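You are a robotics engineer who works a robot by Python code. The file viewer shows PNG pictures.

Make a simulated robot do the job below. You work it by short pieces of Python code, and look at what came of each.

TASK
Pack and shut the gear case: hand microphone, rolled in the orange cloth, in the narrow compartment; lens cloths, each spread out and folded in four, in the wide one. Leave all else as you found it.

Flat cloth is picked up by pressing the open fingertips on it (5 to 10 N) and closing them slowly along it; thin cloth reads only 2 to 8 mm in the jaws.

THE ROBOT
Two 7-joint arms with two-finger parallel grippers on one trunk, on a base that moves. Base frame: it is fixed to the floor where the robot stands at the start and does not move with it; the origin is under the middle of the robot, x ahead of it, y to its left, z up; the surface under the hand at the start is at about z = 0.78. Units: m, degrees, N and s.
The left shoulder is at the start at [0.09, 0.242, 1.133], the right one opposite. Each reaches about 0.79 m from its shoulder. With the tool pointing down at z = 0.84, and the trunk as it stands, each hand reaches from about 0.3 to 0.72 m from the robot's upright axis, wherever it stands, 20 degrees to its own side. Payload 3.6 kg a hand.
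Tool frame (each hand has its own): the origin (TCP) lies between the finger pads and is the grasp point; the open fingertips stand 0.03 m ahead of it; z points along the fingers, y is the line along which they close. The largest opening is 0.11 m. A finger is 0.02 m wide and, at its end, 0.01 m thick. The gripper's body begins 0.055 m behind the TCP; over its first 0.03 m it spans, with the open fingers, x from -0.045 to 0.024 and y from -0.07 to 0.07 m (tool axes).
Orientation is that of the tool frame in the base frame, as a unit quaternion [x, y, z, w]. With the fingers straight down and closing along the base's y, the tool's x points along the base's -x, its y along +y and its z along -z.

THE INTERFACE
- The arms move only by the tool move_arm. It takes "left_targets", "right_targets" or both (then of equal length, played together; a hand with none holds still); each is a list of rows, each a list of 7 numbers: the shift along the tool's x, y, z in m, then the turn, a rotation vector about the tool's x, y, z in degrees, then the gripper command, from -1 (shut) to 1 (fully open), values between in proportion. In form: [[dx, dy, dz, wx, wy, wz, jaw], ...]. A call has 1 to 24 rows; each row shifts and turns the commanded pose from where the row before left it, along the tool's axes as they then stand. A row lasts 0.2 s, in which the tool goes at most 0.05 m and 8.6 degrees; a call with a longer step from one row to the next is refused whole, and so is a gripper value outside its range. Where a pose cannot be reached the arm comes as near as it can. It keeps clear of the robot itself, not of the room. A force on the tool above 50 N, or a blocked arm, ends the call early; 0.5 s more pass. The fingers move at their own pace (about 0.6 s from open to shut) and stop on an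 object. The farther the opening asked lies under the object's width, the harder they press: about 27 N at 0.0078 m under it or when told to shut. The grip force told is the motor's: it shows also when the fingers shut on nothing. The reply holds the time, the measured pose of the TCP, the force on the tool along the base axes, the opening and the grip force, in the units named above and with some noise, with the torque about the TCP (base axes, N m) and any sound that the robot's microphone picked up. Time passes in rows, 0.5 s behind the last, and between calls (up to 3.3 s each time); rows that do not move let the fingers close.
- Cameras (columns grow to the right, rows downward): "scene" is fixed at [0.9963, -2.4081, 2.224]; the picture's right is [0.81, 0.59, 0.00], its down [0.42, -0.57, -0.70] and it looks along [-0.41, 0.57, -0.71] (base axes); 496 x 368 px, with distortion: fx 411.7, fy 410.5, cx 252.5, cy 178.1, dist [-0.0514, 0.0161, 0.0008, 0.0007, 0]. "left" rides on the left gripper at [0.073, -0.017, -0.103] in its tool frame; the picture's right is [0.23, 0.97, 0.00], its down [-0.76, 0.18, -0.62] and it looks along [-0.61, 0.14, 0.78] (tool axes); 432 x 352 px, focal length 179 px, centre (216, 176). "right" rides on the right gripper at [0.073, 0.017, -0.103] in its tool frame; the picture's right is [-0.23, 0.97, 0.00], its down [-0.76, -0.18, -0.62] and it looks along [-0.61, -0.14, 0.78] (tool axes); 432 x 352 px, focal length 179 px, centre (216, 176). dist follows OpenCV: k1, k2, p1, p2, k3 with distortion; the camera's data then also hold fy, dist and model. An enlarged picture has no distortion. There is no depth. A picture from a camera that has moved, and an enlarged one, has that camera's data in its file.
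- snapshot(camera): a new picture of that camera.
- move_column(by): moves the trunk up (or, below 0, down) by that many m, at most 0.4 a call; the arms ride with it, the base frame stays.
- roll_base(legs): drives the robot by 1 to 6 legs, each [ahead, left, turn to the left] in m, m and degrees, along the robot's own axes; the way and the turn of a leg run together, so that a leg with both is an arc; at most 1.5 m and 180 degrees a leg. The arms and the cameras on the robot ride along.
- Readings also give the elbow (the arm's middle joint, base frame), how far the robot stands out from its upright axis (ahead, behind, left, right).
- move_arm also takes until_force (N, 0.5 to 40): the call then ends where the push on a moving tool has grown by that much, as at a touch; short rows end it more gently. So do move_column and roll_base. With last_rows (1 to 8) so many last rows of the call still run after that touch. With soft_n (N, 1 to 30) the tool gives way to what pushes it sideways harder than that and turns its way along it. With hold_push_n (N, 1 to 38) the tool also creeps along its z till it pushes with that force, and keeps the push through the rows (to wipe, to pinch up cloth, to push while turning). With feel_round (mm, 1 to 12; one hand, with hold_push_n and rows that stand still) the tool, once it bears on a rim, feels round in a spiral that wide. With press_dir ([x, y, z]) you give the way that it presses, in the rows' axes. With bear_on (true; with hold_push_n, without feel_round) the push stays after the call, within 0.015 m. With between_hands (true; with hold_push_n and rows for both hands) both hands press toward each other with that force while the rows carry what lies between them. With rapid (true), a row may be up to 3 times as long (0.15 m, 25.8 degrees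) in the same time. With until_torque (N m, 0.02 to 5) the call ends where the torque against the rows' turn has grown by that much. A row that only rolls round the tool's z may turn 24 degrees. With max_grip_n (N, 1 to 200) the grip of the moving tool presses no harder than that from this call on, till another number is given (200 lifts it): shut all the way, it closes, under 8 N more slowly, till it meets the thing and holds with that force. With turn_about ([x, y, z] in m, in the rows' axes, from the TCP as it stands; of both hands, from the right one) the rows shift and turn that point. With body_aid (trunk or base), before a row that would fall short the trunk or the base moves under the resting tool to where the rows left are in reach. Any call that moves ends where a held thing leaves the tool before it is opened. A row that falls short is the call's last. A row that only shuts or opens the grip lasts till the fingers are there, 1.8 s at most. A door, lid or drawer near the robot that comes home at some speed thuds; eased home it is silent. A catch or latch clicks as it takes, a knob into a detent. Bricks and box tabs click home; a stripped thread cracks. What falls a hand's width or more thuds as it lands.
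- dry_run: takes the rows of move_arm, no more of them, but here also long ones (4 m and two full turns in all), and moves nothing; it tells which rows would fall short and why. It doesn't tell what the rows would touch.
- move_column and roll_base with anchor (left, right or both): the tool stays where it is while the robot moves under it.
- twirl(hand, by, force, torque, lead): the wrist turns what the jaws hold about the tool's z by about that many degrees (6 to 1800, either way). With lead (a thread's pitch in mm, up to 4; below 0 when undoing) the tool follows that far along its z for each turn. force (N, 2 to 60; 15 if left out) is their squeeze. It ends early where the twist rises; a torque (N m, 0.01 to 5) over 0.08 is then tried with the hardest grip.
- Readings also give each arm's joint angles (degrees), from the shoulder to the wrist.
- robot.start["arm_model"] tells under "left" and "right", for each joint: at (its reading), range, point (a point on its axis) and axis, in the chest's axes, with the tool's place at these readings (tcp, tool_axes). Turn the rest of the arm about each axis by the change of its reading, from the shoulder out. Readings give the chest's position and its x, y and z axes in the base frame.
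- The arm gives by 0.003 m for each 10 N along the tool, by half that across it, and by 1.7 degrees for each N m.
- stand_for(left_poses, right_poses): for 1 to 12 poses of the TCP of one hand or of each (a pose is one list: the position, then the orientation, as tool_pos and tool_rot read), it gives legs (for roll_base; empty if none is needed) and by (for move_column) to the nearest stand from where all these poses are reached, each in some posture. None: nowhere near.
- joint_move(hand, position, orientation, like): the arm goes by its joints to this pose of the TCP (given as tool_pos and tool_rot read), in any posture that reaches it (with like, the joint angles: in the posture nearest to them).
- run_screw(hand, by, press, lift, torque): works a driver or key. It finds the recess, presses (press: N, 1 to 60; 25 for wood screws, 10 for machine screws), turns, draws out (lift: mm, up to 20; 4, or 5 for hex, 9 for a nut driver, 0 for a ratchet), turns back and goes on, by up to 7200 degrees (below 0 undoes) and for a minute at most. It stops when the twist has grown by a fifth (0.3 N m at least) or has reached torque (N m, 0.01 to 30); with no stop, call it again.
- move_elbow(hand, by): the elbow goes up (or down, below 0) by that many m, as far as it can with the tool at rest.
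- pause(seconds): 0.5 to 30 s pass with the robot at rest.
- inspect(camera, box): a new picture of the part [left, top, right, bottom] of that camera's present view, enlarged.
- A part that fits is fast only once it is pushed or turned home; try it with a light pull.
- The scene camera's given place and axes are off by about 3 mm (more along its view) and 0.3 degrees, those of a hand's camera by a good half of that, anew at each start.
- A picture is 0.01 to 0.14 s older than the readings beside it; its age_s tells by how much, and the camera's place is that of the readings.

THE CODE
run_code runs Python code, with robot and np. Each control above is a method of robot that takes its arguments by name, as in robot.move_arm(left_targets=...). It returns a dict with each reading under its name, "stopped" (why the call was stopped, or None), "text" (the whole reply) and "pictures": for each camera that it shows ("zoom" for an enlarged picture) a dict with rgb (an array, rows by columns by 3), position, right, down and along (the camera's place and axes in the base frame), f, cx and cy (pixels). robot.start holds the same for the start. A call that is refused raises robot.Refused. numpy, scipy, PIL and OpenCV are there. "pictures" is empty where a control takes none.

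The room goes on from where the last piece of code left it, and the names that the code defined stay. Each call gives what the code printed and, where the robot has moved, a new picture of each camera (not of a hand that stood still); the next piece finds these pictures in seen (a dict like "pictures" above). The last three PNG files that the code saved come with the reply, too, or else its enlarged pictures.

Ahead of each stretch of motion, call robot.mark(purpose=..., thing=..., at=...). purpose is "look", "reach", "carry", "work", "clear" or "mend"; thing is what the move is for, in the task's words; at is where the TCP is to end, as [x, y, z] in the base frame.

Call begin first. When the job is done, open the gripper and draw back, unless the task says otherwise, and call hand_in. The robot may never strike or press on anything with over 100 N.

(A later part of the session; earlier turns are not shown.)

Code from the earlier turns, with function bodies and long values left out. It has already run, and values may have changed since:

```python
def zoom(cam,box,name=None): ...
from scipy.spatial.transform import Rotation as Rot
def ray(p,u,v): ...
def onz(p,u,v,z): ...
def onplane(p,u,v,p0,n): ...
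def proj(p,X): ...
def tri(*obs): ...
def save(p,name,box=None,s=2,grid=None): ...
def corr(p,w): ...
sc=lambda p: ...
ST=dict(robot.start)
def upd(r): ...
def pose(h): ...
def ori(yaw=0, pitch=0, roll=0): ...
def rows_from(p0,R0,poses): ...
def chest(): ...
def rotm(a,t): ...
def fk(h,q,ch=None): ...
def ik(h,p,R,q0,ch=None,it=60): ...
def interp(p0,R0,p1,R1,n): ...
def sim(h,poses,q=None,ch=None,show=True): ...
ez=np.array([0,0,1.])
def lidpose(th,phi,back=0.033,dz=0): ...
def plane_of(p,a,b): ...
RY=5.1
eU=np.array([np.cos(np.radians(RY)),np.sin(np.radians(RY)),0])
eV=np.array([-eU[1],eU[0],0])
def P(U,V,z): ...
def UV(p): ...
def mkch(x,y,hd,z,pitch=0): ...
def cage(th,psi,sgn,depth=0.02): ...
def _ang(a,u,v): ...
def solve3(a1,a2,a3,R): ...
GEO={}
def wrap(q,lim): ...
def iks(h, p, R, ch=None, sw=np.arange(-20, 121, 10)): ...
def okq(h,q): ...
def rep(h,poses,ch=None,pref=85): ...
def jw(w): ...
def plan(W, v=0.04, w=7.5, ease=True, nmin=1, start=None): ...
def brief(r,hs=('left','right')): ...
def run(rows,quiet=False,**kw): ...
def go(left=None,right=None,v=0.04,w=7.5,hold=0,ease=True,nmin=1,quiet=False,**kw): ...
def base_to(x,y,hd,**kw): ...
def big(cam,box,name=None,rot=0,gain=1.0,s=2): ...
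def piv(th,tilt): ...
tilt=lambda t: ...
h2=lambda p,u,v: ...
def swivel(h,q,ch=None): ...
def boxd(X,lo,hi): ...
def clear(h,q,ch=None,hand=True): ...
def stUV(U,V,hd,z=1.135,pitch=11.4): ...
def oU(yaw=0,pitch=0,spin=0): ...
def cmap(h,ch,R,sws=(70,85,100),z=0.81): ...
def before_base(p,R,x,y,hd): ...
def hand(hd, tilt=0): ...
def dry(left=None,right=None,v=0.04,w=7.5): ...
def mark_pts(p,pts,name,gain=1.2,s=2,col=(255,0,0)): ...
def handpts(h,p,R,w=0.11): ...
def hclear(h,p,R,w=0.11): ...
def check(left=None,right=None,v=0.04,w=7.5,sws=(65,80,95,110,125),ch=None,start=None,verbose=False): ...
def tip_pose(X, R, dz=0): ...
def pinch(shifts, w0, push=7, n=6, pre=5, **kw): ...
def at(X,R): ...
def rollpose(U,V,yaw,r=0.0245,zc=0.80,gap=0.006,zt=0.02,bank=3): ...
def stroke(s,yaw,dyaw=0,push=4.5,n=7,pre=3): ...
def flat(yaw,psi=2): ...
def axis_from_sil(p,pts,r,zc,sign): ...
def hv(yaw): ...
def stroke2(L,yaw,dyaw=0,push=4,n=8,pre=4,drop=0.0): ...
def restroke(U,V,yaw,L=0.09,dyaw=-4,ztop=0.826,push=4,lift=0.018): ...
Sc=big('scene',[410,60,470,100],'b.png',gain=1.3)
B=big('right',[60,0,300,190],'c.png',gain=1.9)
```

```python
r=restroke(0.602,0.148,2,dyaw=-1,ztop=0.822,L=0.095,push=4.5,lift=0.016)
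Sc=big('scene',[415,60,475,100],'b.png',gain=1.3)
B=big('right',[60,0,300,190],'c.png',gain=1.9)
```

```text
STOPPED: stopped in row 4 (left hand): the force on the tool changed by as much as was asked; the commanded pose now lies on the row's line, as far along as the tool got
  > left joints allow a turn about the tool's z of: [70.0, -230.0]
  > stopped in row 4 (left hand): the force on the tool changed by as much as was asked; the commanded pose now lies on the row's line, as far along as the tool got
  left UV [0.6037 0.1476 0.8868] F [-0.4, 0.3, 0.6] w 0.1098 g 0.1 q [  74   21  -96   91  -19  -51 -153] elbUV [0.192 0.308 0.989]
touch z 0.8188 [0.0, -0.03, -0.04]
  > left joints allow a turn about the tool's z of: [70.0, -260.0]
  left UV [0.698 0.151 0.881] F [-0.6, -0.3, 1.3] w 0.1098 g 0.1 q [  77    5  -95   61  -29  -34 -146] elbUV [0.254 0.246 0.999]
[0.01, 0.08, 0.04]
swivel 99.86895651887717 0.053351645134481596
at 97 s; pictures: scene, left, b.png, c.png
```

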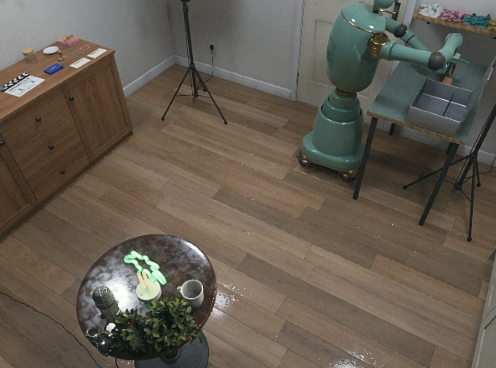

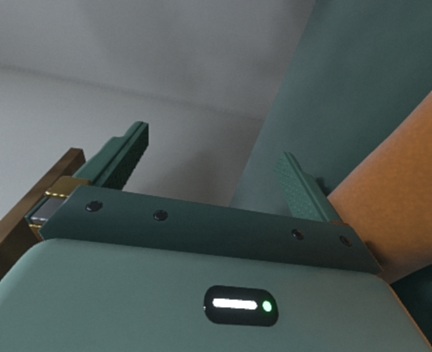

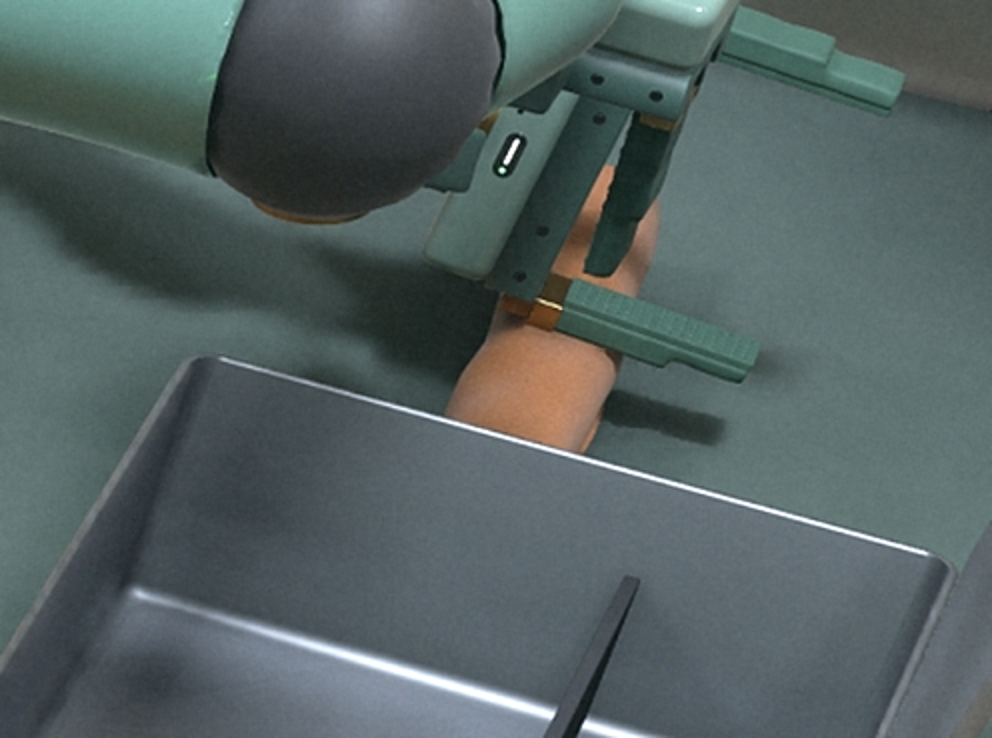

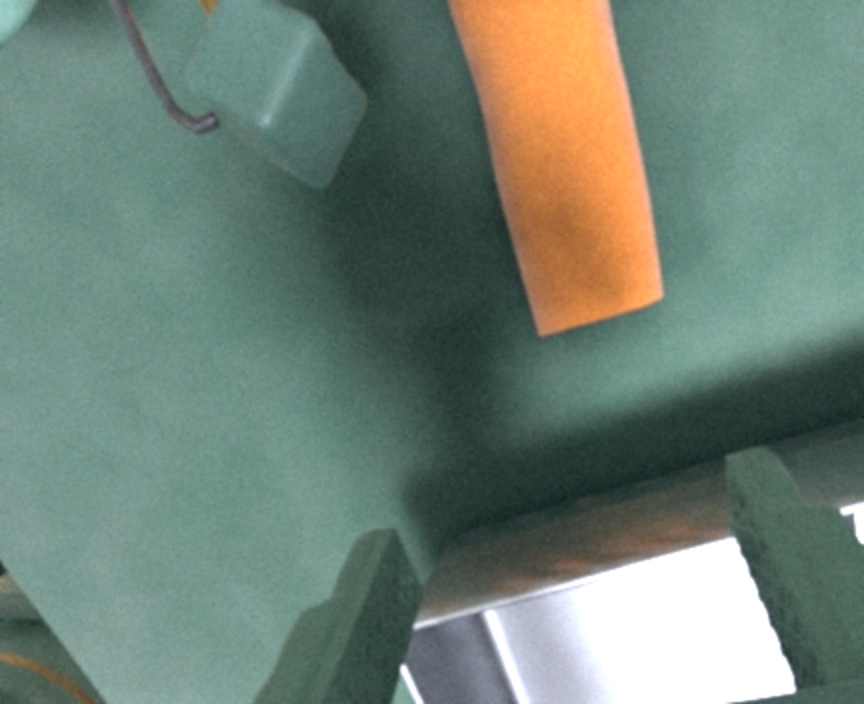

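```python
print('back',[UV(onz(*h2(B,u,v),0.795)) for u,v in[(450,5),(495,170),(539,335)]],'front',[UV(onz(*h2(B,u,v),0.795)) for u,v in[(610,5),(643,160),(663,297)]])
r=restroke(0.646,0.145,0,dyaw=0,ztop=0.821,L=0.078,push=4.5,lift=0.016)
Sc=big('scene',[420,60,480,100],'b.png',gain=1.3)
B=big('right',[100,0,340,190],'c.png',gain=1.9)
```

```text
back [array([0.621, 0.114, 0.795]), array([0.6193, 0.0649, 0.795 ]), array([0.6169, 0.0058, 0.795 ])] front [array([0.6736, 0.0961, 0.795 ]), array([0.6733, 0.0502, 0.795 ]), array([0.6694, 0.0036, 0.795 ])]
STOPPED: stopped in row 4 (left hand): the force on the tool changed by as much as was asked; the commanded pose now lies on the row's line, as far along as the tool got
  > left joints allow a turn about the tool's z of: [70.0, -240.0]
  > stopped in row 4 (left hand): the force on the tool changed by as much as was asked; the commanded pose now lies on the row's line, as far along as the tool got
  left UV [0.6486 0.1442 0.8853] F [-0.2, -0.3, 0.7] w 0.1098 g 0.1 q [  76   14  -96   78  -24  -43 -150] elbUV [0.222 0.283 0.995]
touch z 0.8172999999999999 [0.03, -0.04, 0.04]
  > left joints allow a turn about the tool's z of: [70.0, -360.0]
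  left UV [0.726  0.1449 0.8812] F [-0.9, -0.2, 3.5] w 0.1092 g 0.1 q [  77   -2  -94   47  -39  -27 -139] elbUV [0.273 0.212 1.001]
[0.06, 0.15, 0.05]
swivel 99.72976577146416 0.0662077729732441
at 102 s; pictures: scene, left, b.png, c.png
```

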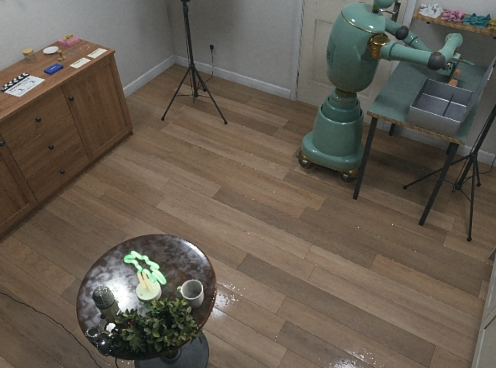

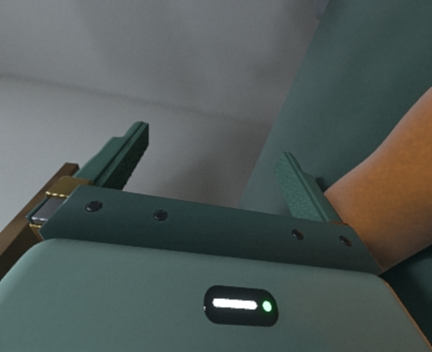

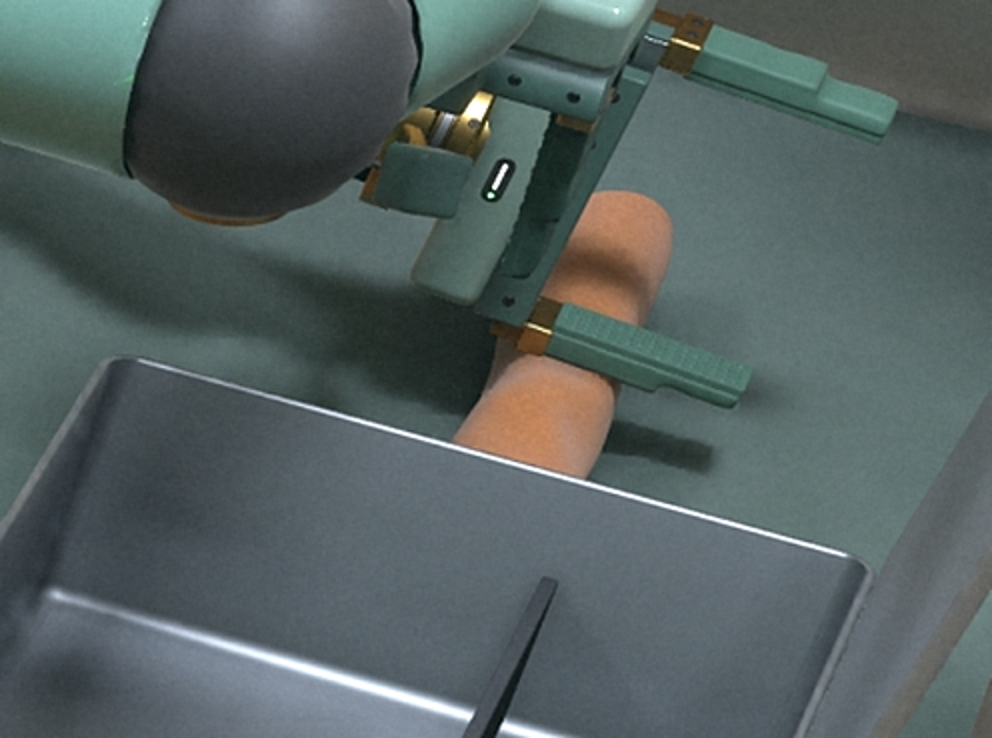

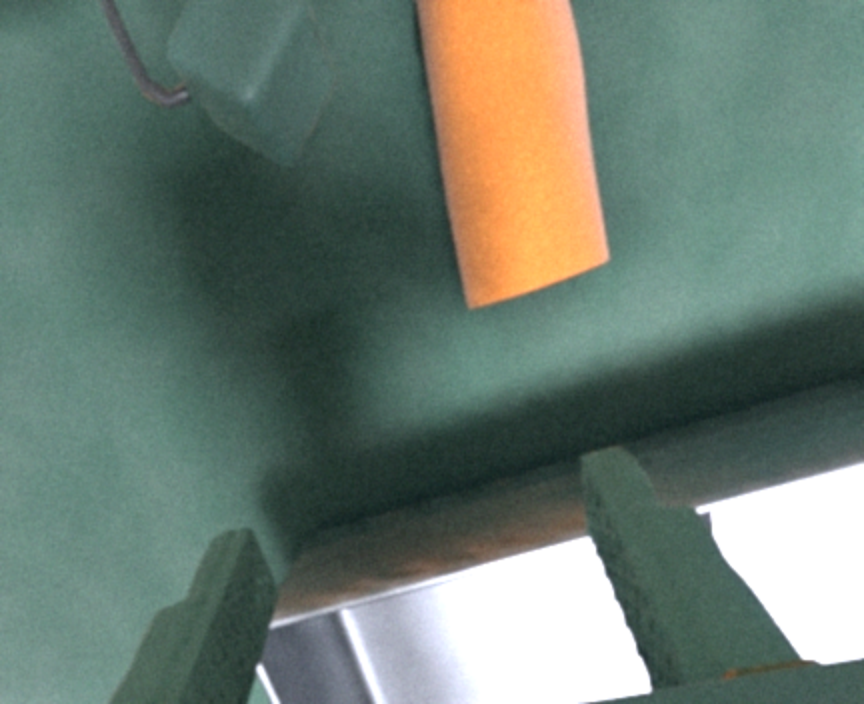

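```python
print('back',[UV(onz(*h2(B,u,v),0.797)) for u,v in[(417,5),(440,160),(468,307)]],'front',[UV(onz(*h2(B,u,v),0.797)) for u,v in[(570,5),(592,150),(609,260)]])
print('scene',[UV(onz(*h2(Sc,u,v),0.80)) for u,v in[(595,197),(668,215),(640,320),(612,410),(497,345),(458,435)]])
p,R=pose('left');xt=R.apply([1,0,0])
for u,v,x in[(474,313,0.02),(520,323,0.02),(412,277,0.024),(470,303,0.024),(492,333,0.008)]:
    X=onplane(*h2(Sc,u,v),p+xt*x,xt);print((u,v),R.inv().apply(X-p))
def pred(h,p,R,ch=None,pref=48,sws=np.arange(0,141,5)):
    d,res=iks(h,p,R,ch,sws);a=[r for r in res if okq(h,r[1])]
    if not a: return None
    g=GEO[h]['lim'];M=np.array([15,12,20,0,20,27,20.])
    def cost(r):
        m=np.minimum(r[1]-g[:,0],g[:,1]-r[1]);return abs(r[0]-pref)+6*np.maximum(0,M-m).sum()
    return min(a,key=cost)
for h in('left','right'):
    k=pred(h,*pose(h));print(h,k[0],np.round(k[1]),swivel(h,ST[h+'_joint angles']))
def bank(R,b): return Rot.from_rotvec(-eV*np.radians(b))*R   # b>0: body leans toward the robot
for g in(5,10,15):
    for b in(0,10):
        R=bank(hand(90,g),b);print(g,b,end=' ');rep('right',[(P(0.682,0.15,0.80)-R.apply([0,0,0.02]),R),(P(0.766,-0.24,0.815)-R.apply([0,0,0.02]),R)])
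```

```text
back [array([0.6574, 0.1008, 0.797 ]), array([0.6521, 0.0567, 0.797 ]), array([0.6486, 0.0063, 0.797 ])] front [array([0.7068, 0.0839, 0.797 ]), array([0.7061, 0.0419, 0.797 ]), array([0.7056, 0.0051, 0.797 ])]
scene [array([0.6646, 0.3045, 0.8   ]), array([0.6936, 0.3045, 0.8   ]), array([0.7009, 0.2138, 0.8   ]), array([0.7056, 0.1383, 0.8   ]), array([0.6554, 0.1657, 0.8   ]), array([0.6571, 0.0892, 0.8   ])]
(474, 313) [ 0.02    0.0571 -0.0751]
(520, 323) [ 0.02    0.0545 -0.0579]
(412, 277) [ 0.024   0.0496 -0.1023]
(470, 303) [ 0.024   0.0516 -0.0782]
(492, 333) [ 0.008   0.0689 -0.0654]
left 45 [ 58. -10. -45.  47. -23.  -8. 143.] 99.72976577146416
right 70 [  83.   44.  -60.  105. -141.  121.  -38.] 94.66206638847248
5 0 [0.682 0.148 0.82 ] d=0.613 NONE
[ 0.766 -0.242  0.835] d=0.503 sw 40..140 @85 q=[  96   63 -102   78 -109   82  -66] elbUV=[ 0.56 -0.44  1.11]
5 10 [0.679 0.148 0.82 ] d=0.591 sw 70..140 @85 q=[  85   -1  -78   34 -143   89  -48] elbUV=[ 0.51 -0.12  1.05]
[ 0.763 -0.242  0.835] d=0.469 sw 40..140 @85 q=[  96   68 -103   89 -119   74  -53] elbUV=[ 0.55 -0.47  1.11]
10 0 [0.682 0.147 0.82 ] d=0.601 sw 50..140 @85 q=[  87   -3  -79   21 -125   86  -59] elbUV=[ 0.5  -0.11  1.06]
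[ 0.766 -0.243  0.835] d=0.502 sw 35..140 @85 q=[  97   65 -104   78 -102   76  -68] elbUV=[ 0.56 -0.45  1.11]
10 10 [0.679 0.147 0.819] d=0.578 sw 65..140 @85 q=[  84    5  -78   44 -140   85  -43] elbUV=[ 0.53 -0.15  1.04]
[ 0.763 -0.243  0.834] d=0.468 sw 35..140 @85 q=[  97   70 -105   89 -112   67  -55] elbUV=[ 0.54 -0.48  1.11]
15 0 [0.682 0.145 0.819] d=0.589 sw 50..140 @85 q=[  85    5  -80   36 -123   82  -52] elbUV=[ 0.53 -0.15  1.05]
[ 0.766 -0.245  0.834] d=0.502 sw 25..140 @85 q=[  97   67 -105   78  -95   71  -70] elbUV=[ 0.55 -0.46  1.11]
15 10 [0.679 0.145 0.819] d=0.566 sw 60..140 @85 q=[  83   10  -79   51 -137   80  -39] elbUV=[ 0.54 -0.17  1.04]
[ 0.763 -0.245  0.834] d=0.468 sw 30..140 @85 q=[  98   72 -107   89 -105   61  -58] elbUV=[ 0.54 -0.49  1.11]
at 102 s; pictures: none, as the robot has not moved
```

```python
Rg=bank(hand(90,10),9);rc=P(0.680,0.15,0.80)
p,R=pose('left');pr,Rr=pose('right')
Lw=[(p+ez*0.022,R,1),(P(0.60,0.16,0.935),ori(RY,72)*Rot.from_euler('z',240,degrees=True),0.6),(P(0.50,0.17,0.96),ori(RY,58)*Rot.from_euler('z',200,degrees=True),0.2),(P(0.45,0.17,0.97),hand(0,48),jw(0.055))]
Rw=[(pr,Rr,None),(pr+eU*0.015,Rr,None),(P(0.665,0.04,0.94),bank(hand(88,11),5),jw(0.08)),(rc-Rg.apply([0,0,0.085]),Rg,jw(0.08))]
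check(Lw,Rw,sws=(50,65,80,95,110))
robot.mark(purpose="reach",thing="hand microphone, rolled in the orange cloth",at=list(rc-Rg.apply([0,0,0.02])))
if dry(Lw,Rw):
    r=go(Lw,Rw)
    print(swivel('left',ST['left_joint angles']),clear('left',ST['left_joint angles']))
    A=big('left',[60,0,400,170],'a.png',gain=1.4)
    Sc=big('scene',[425,60,485,100],'b.png',gain=1.3)
```

```text
left 15 rows; arm {50: np.float64(0.061), 65: np.float64(0.049), 80: np.float64(0.033), 95: np.float64(0.017), 110: np.float64(-0.006)} hand shelf/case/lid/table/wall [0.065 0.125 9.    0.063 0.249] noIK []
right 15 rows; arm {65: np.float64(0.201), 80: np.float64(0.147), 95: np.float64(0.147), 110: np.float64(0.147)} hand shelf/case/lid/table/wall [0.101 0.062 0.109 0.143 0.287] noIK []
hands apart 0.073
  > left joints allow a turn about the tool's z of: [130.0, -310.0]
  > right joints allow a turn about the tool's z of: [220.0, -140.0]
  left UV [0.4481 0.1699 0.9665] F [-0.4, -0.1, -0.4] w 0.0546 g 0.0 q [ 82  42 -77 131  63 -84 -99] elbUV [0.112 0.379 1.052]
  right UV [0.6667 0.1361 0.8824] F [-0.2, -0.2, 0.3] w 0.0804 g 0.1 q [  99   12  -99   58 -119   82  -33] elbUV [ 0.557 -0.172  1.112]
90.03252815950492 0.035131992860056346
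at 106 s; pictures: scene, right, left, a.png, b.png
```

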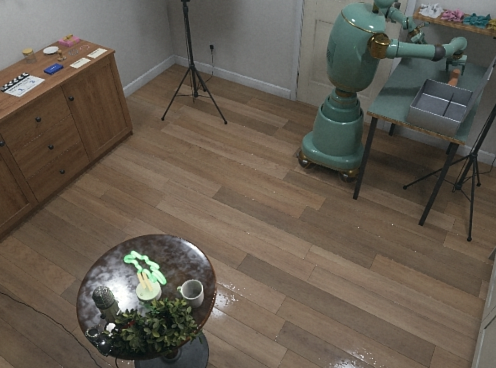

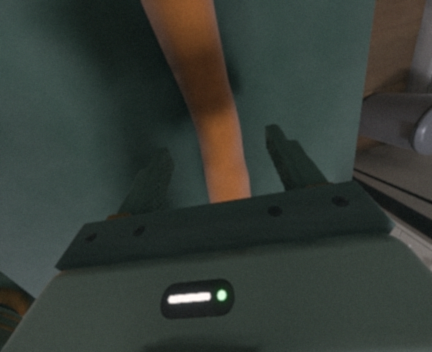

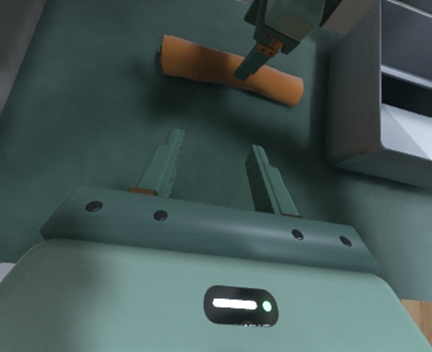

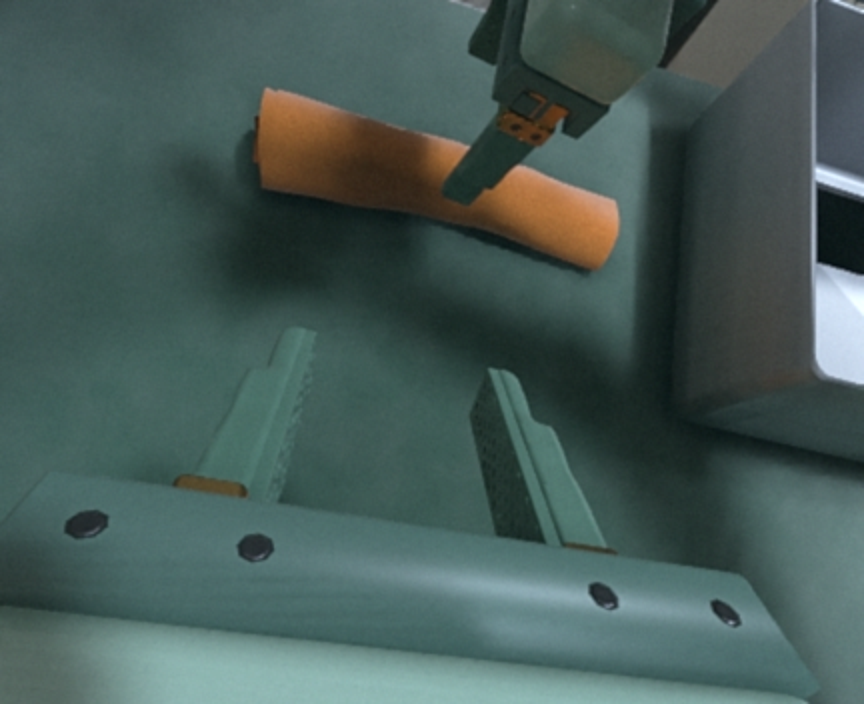

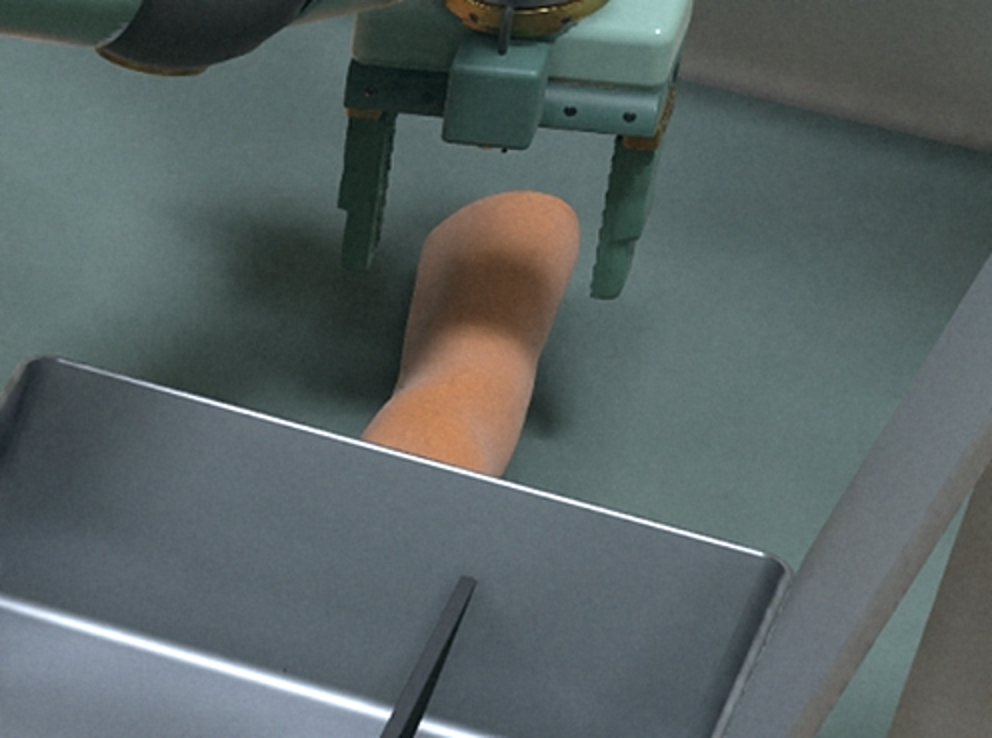

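```python
Rp=seen['right']
for (a,b) in[((142,2),(211,2)),((167,60),(221,60)),((191,113),(235,105)),((203,160),(245,160)),((209,200),(250,195))]:
    X1=UV(onz(Rp,*a,0.799));X2=UV(onz(Rp,*b,0.799));print((X1+X2)/2,X2[0]-X1[0])
print('ends',UV(onz(*h2(A,257,135),0.80)),UV(onz(*h2(A,610,235),0.80)),'bottom',UV(onz(*h2(A,420,215),0.78)),'top',UV(onz(*h2(A,430,133),0.815)))
```

```text
[0.6711 0.2518 0.799 ] 0.055185917466273327
[0.6736 0.2099 0.799 ] 0.048962976691180105
[0.6805 0.1638 0.799 ] 0.047069141601722486
[0.6801 0.1041 0.799 ] 0.049484306984581616
[0.6759 0.0489 0.799 ] 0.05549213538948772
ends [0.6722 0.2771 0.8   ] [0.6691 0.0062 0.8   ] bottom [0.6594 0.1531 0.78  ] top [0.6978 0.1595 0.815 ]
at 106 s; pictures: none, as the robot has not moved
```

```python
Rg=Rot.from_euler('z',2,degrees=True)*bank(hand(90,10),8);rc=P(0.679,0.153,0.797)
pg=rc-Rg.apply([0,0,0.0205])
Rw=[(pg-Rg.apply([0,0,0.03]),Rg,jw(0.075)),(pg,Rg,jw(0.068))]
if dry(right=Rw):
    r=go(right=Rw,v=0.02)
    if not r['stopped']:
        r=run({'right':[[0,0,0,0,0,0,-1]]},max_grip_n=28)
        robot.mark(purpose="carry",thing="hand microphone, rolled in the orange cloth",at=list(P(0.762,-0.245,0.83)))
        r=go(right=[(pg+ez*0.03,Rg,-1),(pg+ez*0.12-eV*0.02,Rg,-1)],v=0.025,hold=2);print(r['right_torque'])
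        A=big('left',[120,0,360,130],'a.png',gain=1.4)
        Sc=big('scene',[425,45,485,100],'b.png',gain=1.3)
```

```text
> right joints allow a turn about the tool's z of: [220.0, -130.0]
  right UV [0.6757 0.1485 0.817 ] F [-0.5, -0.1, 0.3] w 0.068 g 0.1 q [  91    4  -98   42 -116   76  -42] elbUV [ 0.533 -0.141  1.071]
  > right joints allow a turn about the tool's z of: [220.0, -130.0]
  right UV [0.6757 0.1489 0.8173] F [-1.1, -0.4, 2.1] w 0.0409 g 27.1 q [  91    4  -98   41 -116   76  -42] elbUV [ 0.533 -0.14   1.071]
  > right joints allow a turn about the tool's z of: [230.0, -130.0]
  right UV [0.6757 0.1294 0.9369] F [-0.5, 0.1, -2.1] w 0.0398 g 24.1 q [ 104   13  -98   59 -115   87  -39] elbUV [ 0.562 -0.181  1.144]
[-0.07, -0.06, -0.02]
at 110 s; pictures: scene, right, a.png, b.png
```

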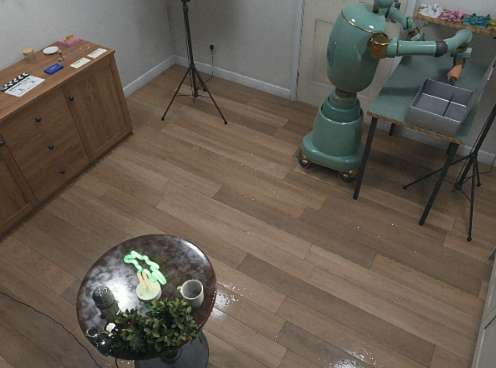

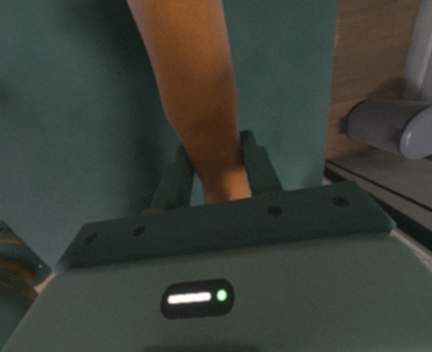

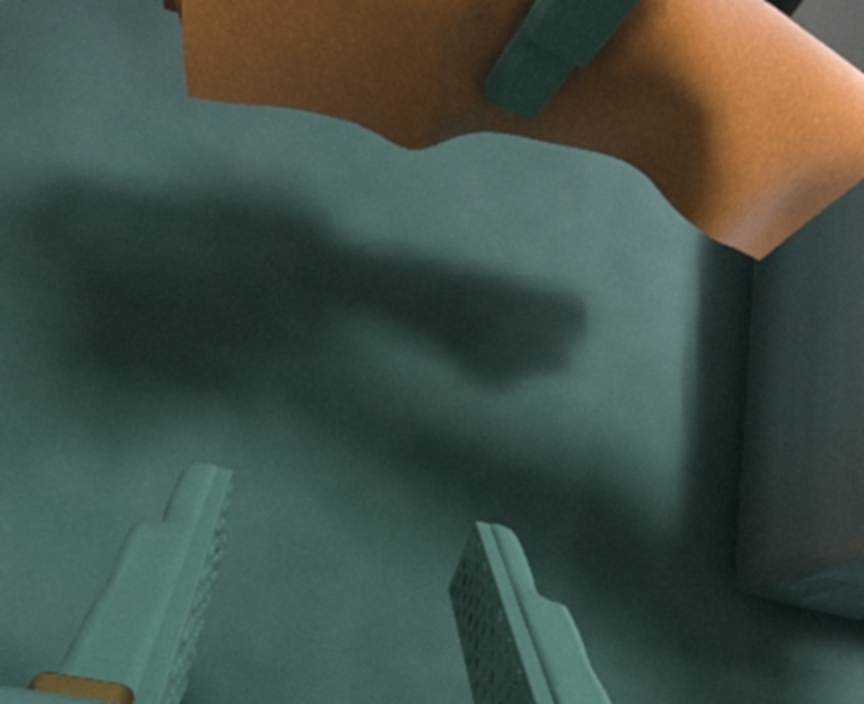

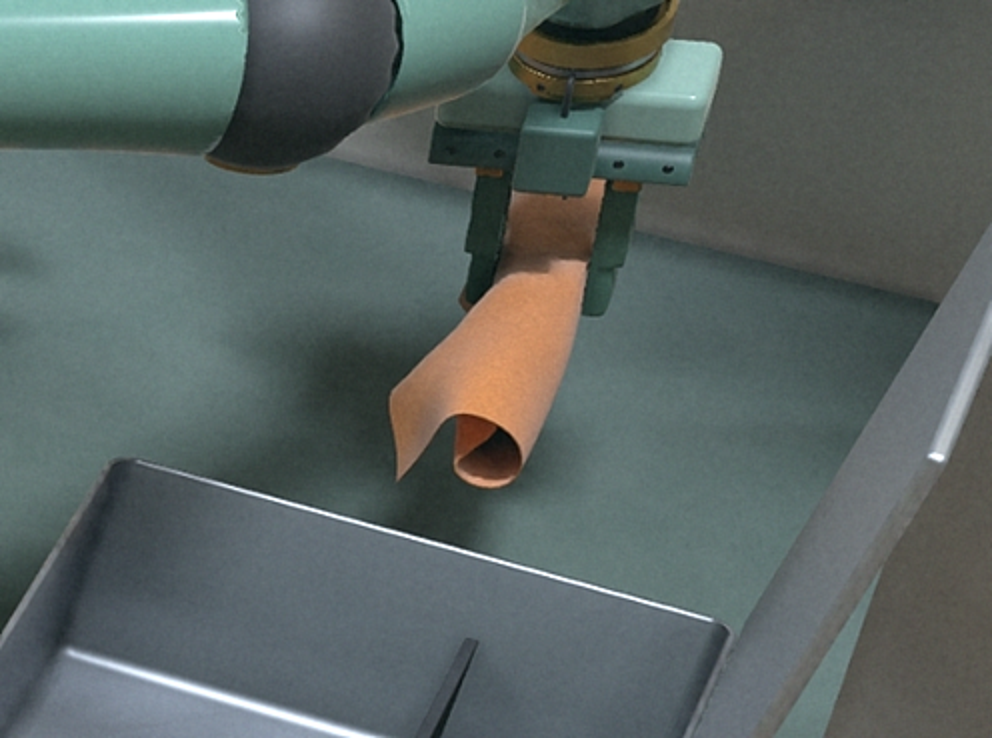

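```python
Rc=Rot.from_euler('z',1.5-0.7,degrees=True)*bank(hand(90,10),12)
def rp(U,V,z,R=None):
    R=R or Rc;return (P(U,V,z)-R.apply([0,0,0.0205]),R,-1)
Rw=[rp(0.695,0.07,0.955,Rg),rp(0.745,-0.15,0.96),rp(0.767,-0.236,0.935),rp(0.770,-0.238,0.905)]
check(right=Rw)
if dry(right=Rw):
    r=go(right=Rw,v=0.035)
    Sc=big('scene',[430,70,485,135],'b.png',gain=1.4)
    A=big('right',[90,0,400,230],'a.png',gain=1.1)
```

```text
right 12 rows; arm {65: np.float64(0.208), 80: np.float64(0.173), 95: np.float64(0.173), 110: np.float64(0.173), 125: np.float64(0.173)} hand shelf/case/lid/table/wall [0.106 0.026 0.001 0.181 0.308] noIK []
  > right joints allow a turn about the tool's z of: [230.0, -110.0]
  right UV [ 0.7654 -0.2424  0.9225] F [-0.6, -0.4, -2.0] w 0.0398 g 24.2 q [ 108   73 -102   95 -116   81  -59] elbUV [ 0.535 -0.492  1.138]
at 114 s; pictures: scene, right, b.png, a.png
```

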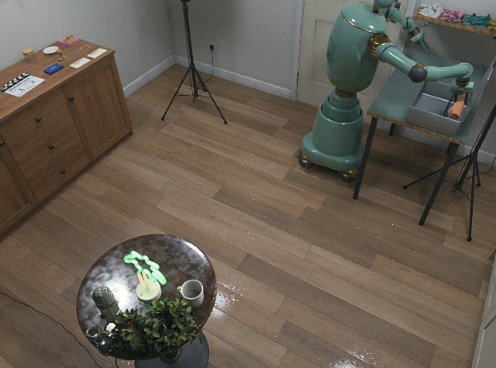

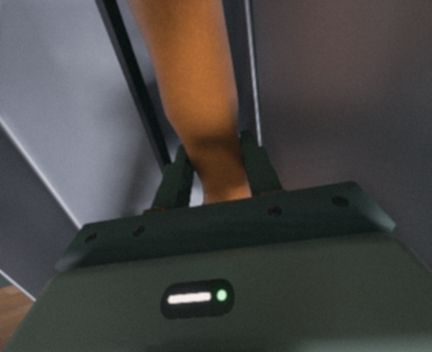

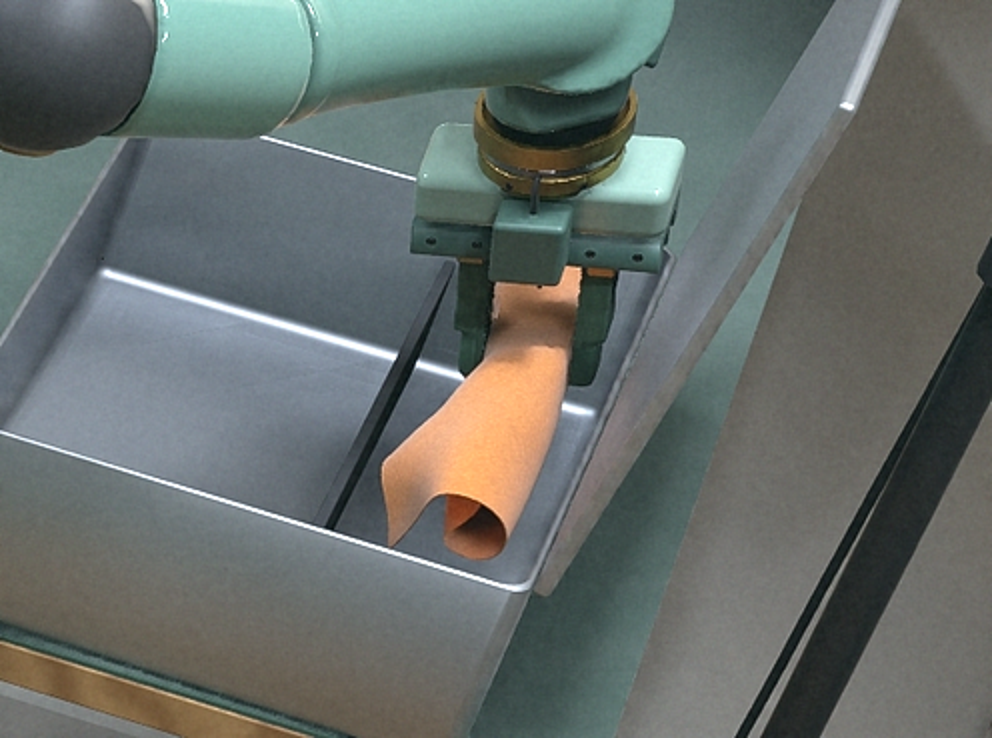

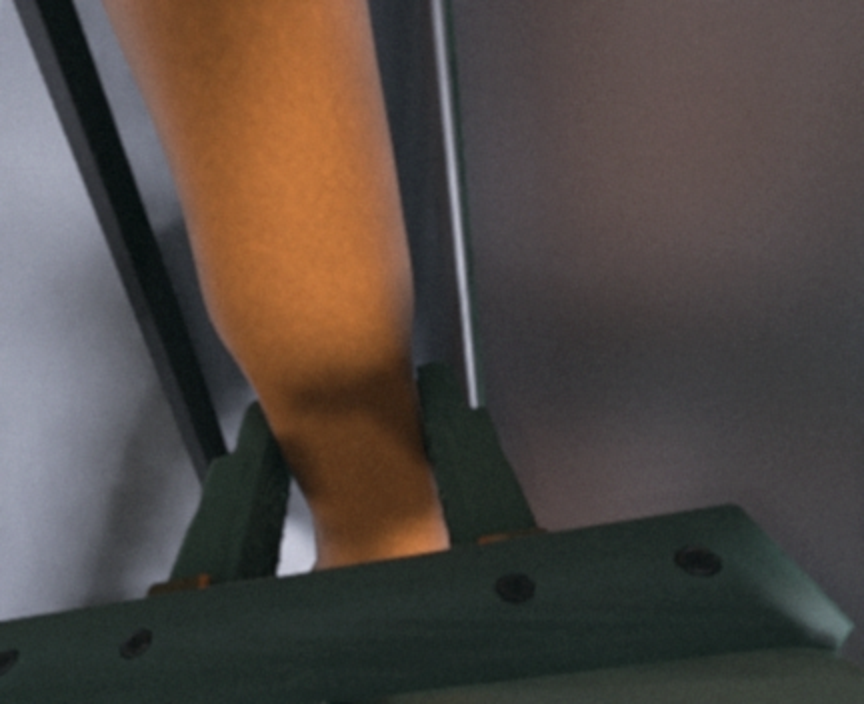

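```python
print('div top',[UV(onz(*h2(A,u,v),0.845)) for u,v in[(17,5),(37,5),(150,350),(163,350),(200,480),(211,480)]])
print('rim',[UV(onz(*h2(A,u,v),0.886)) for u,v in[(430,5),(452,5),(469,400),(482,400)]])
p,R=pose('right');c=p+R.apply([0,0,0.0205]);print('centre',UV(c),'handV')
Ve=UV(c)[1]-0.147
for u,v in[(389,547),(383,462),(475,527),(475,558),(505,530),(443,495)]: print('end',UV(onplane(*h2(Sc,u,v),P(0,Ve,0),eV)))
for u,v in[(411,252),(658,272)]: print('rail',R.inv().apply(onplane(*h2(Sc,u,v),p+R.apply([-0.015,0,0]),R.apply([1,0,0]))-p))
print('scene div',[UV(onz(*h2(Sc,u,v),0.845)) for u,v in[(451,263),(332,526)]],'scene rim',[UV(onz(*h2(Sc,u,v),0.886)) for u,v in[(528,585),(665,255)]])
```

```text
div top [array([ 0.712 , -0.1177,  0.845 ]), array([ 0.7171, -0.1185,  0.845 ]), array([ 0.7104, -0.2126,  0.845 ]), array([ 0.7147, -0.2137,  0.845 ]), array([ 0.7095, -0.2662,  0.845 ]), array([ 0.7136, -0.2674,  0.845 ])]
rim [array([ 0.8128, -0.1481,  0.886 ]), array([ 0.8182, -0.149 ,  0.886 ]), array([ 0.8116, -0.2475,  0.886 ]), array([ 0.816 , -0.2487,  0.886 ])]
centre [ 0.7696 -0.2388  0.9028] handV
end [ 0.743  -0.3858  0.8653]
end [ 0.7261 -0.3858  0.9099]
end [ 0.7757 -0.3858  0.8894]
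end [ 0.7811 -0.3858  0.8729]
end [ 0.7887 -0.3858  0.8924]
end [ 0.7569 -0.3858  0.9015]
rail [-0.015  -0.0582 -0.0473]
rail [-0.015   0.0522 -0.0471]
scene div [array([ 0.7135, -0.0773,  0.845 ]), array([ 0.714 , -0.3506,  0.845 ])] scene rim [array([ 0.8074, -0.4157,  0.886 ]), array([ 0.8096, -0.0858,  0.886 ])]
at 114 s; pictures: none, as the robot has not moved
```

```python
r=go(right=[rp(0.772,-0.238,0.865),rp(0.770,-0.238,0.828)],v=0.02)
if not r['stopped']:
    r=go(right=[rp(0.768,-0.238,0.797)],v=0.005,ease=False,until_force=2.5)
p,R=pose('right');print('centre',UV(p+R.apply([0,0,0.0205])),r['right_torque'])
Sc=big('scene',[430,70,485,135],'b.png',gain=1.4)
A=big('right',[90,0,400,230],'a.png',gain=1.5)
```

```text
> right joints allow a turn about the tool's z of: [230.0, -120.0]
  right UV [ 0.766  -0.2415  0.8477] F [-0.4, -0.2, -2.2] w 0.0398 g 23.7 q [  97   71 -103   92 -115   68  -54] elbUV [ 0.541 -0.482  1.116]
STOPPED: stopped in row 5 (right hand): the force on the tool changed by as much as was asked; the commanded pose now lies on the row's line, as far along as the tool got
  > right joints allow a turn about the tool's z of: [230.0, -120.0]
  > stopped in row 5 (right hand): the force on the tool changed by as much as was asked; the commanded pose now lies on the row's line, as far along as the tool got
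  right UV [ 0.7649 -0.2424  0.8346] F [-0.4, 0.2, -2.6] w 0.0398 g 23.7 q [  95   70 -103   91 -114   66  -54] elbUV [ 0.543 -0.48   1.111]
centre [ 0.769  -0.2387  0.8149] [-0.08, -0.02, -0.02]
at 117 s; pictures: scene, right, b.png, a.png
```

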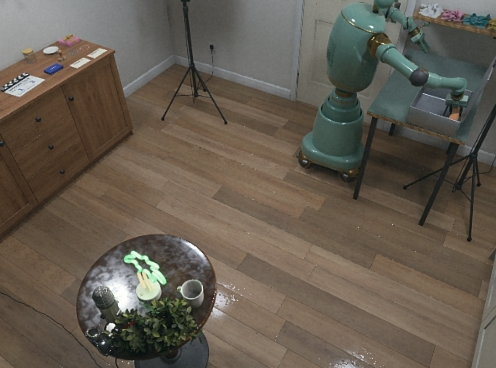

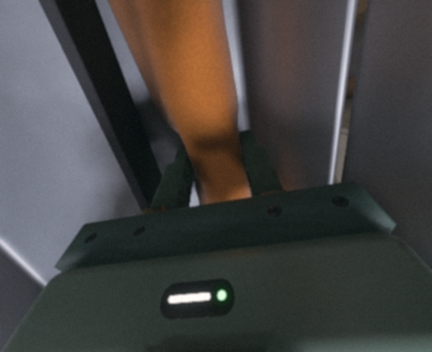

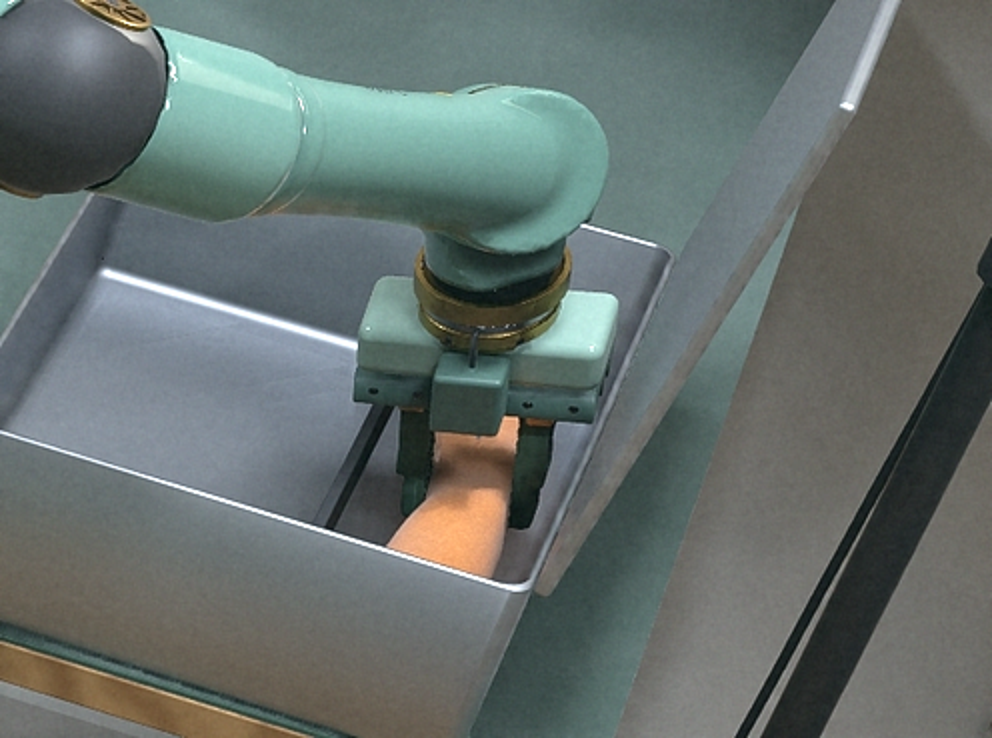

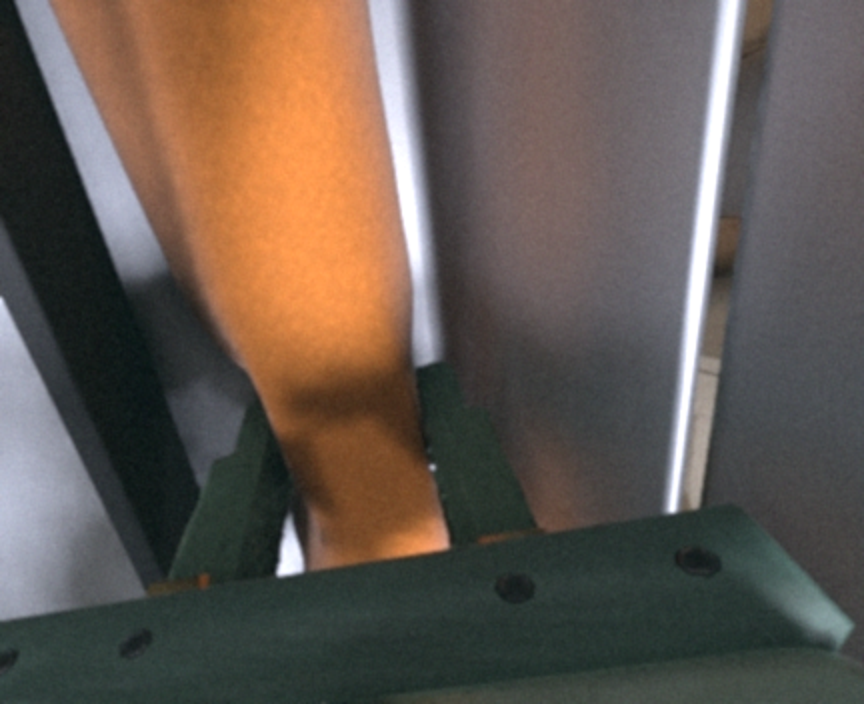

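```python
r=go(right=[rp(0.7655,-0.2385,0.812),rp(0.765,-0.2385,0.799)],v=0.004,ease=False,until_force=3.5)
p,R=pose('right');print('centre',UV(p+R.apply([0,0,0.0205])),r['right_torque'])
A=big('right',[90,0,400,230],'a.png',gain=1.5)
```

```text
STOPPED: stopped in row 5 (right hand): the force on the tool changed by as much as was asked; the commanded pose now lies on the row's line, as far along as the tool got
  > right joints allow a turn about the tool's z of: [230.0, -120.0]
  > stopped in row 5 (right hand): the force on the tool changed by as much as was asked; the commanded pose now lies on the row's line, as far along as the tool got
  right UV [ 0.7601 -0.2415  0.8277] F [-0.4, -0.5, -0.8] w 0.0398 g 23.9 q [  94   70 -103   91 -115   65  -53] elbUV [ 0.542 -0.48   1.109]
centre [ 0.7643 -0.2378  0.808 ] [0.05, 0.02, 0.03]
at 118 s; pictures: scene, right, a.png
```

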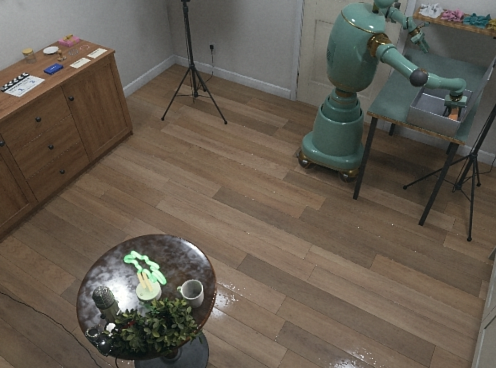

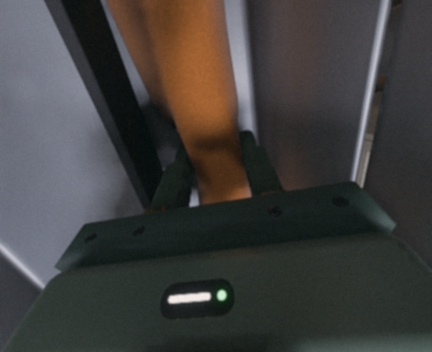

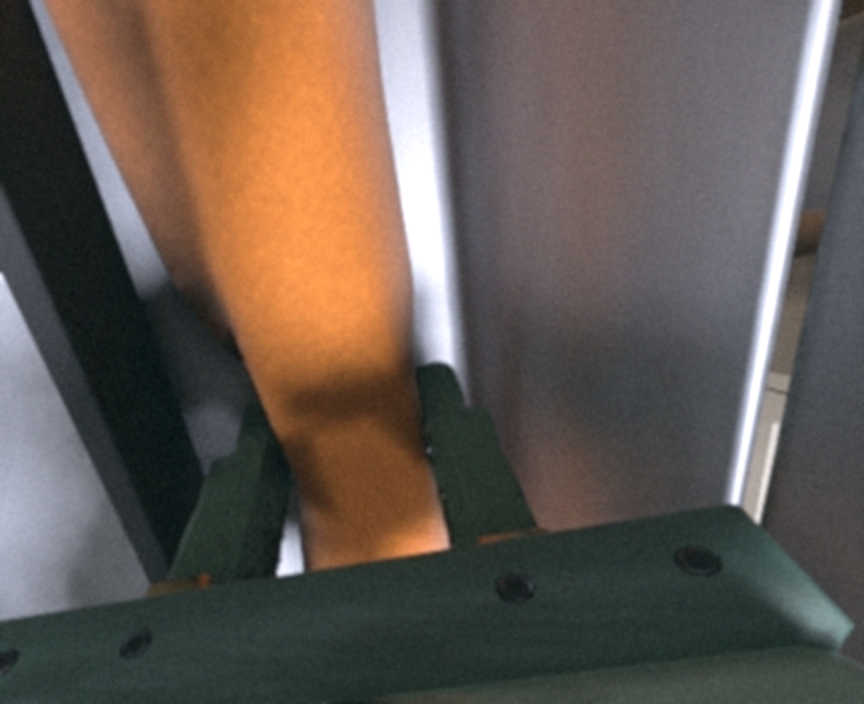

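```python
p,R=pose('right')
robot.mark(purpose="clear",thing="hand microphone, rolled in the orange cloth",at=list(P(0.72,-0.25,0.97)))
r=go(right=[(p+eU*0.0015,R,jw(0.05))],hold=3,max_grip_n=200)
r=go(right=[(p+eU*0.0015-R.apply([0,0,0.04]),R,jw(0.05)),(p-R.apply([0,0,0.09])+eU*0.004,R,jw(0.055)),(P(0.725,-0.235,0.98),R,jw(0.06))],v=0.025)
Sc=big('scene',[430,70,485,135],'b.png',gain=1.4)
A=big('right',[90,0,400,230],'a.png',gain=1.3)
```

```text
> right joints allow a turn about the tool's z of: [230.0, -120.0]
  right UV [ 0.7621 -0.2413  0.8272] F [-0.5, -0.4, 0.4] w 0.0498 g 0.7 q [  94   70 -103   91 -115   65  -53] elbUV [ 0.542 -0.479  1.108]
  > right joints allow a turn about the tool's z of: [230.0, -110.0]
  right UV [ 0.7255 -0.2348  0.9799] F [0.3, 0.1, 0.2] w 0.0596 g 0.1 q [ 111   76  -95  105 -120   94  -59] elbUV [ 0.524 -0.507  1.145]
at 122 s; pictures: scene, right, b.png, a.png
```

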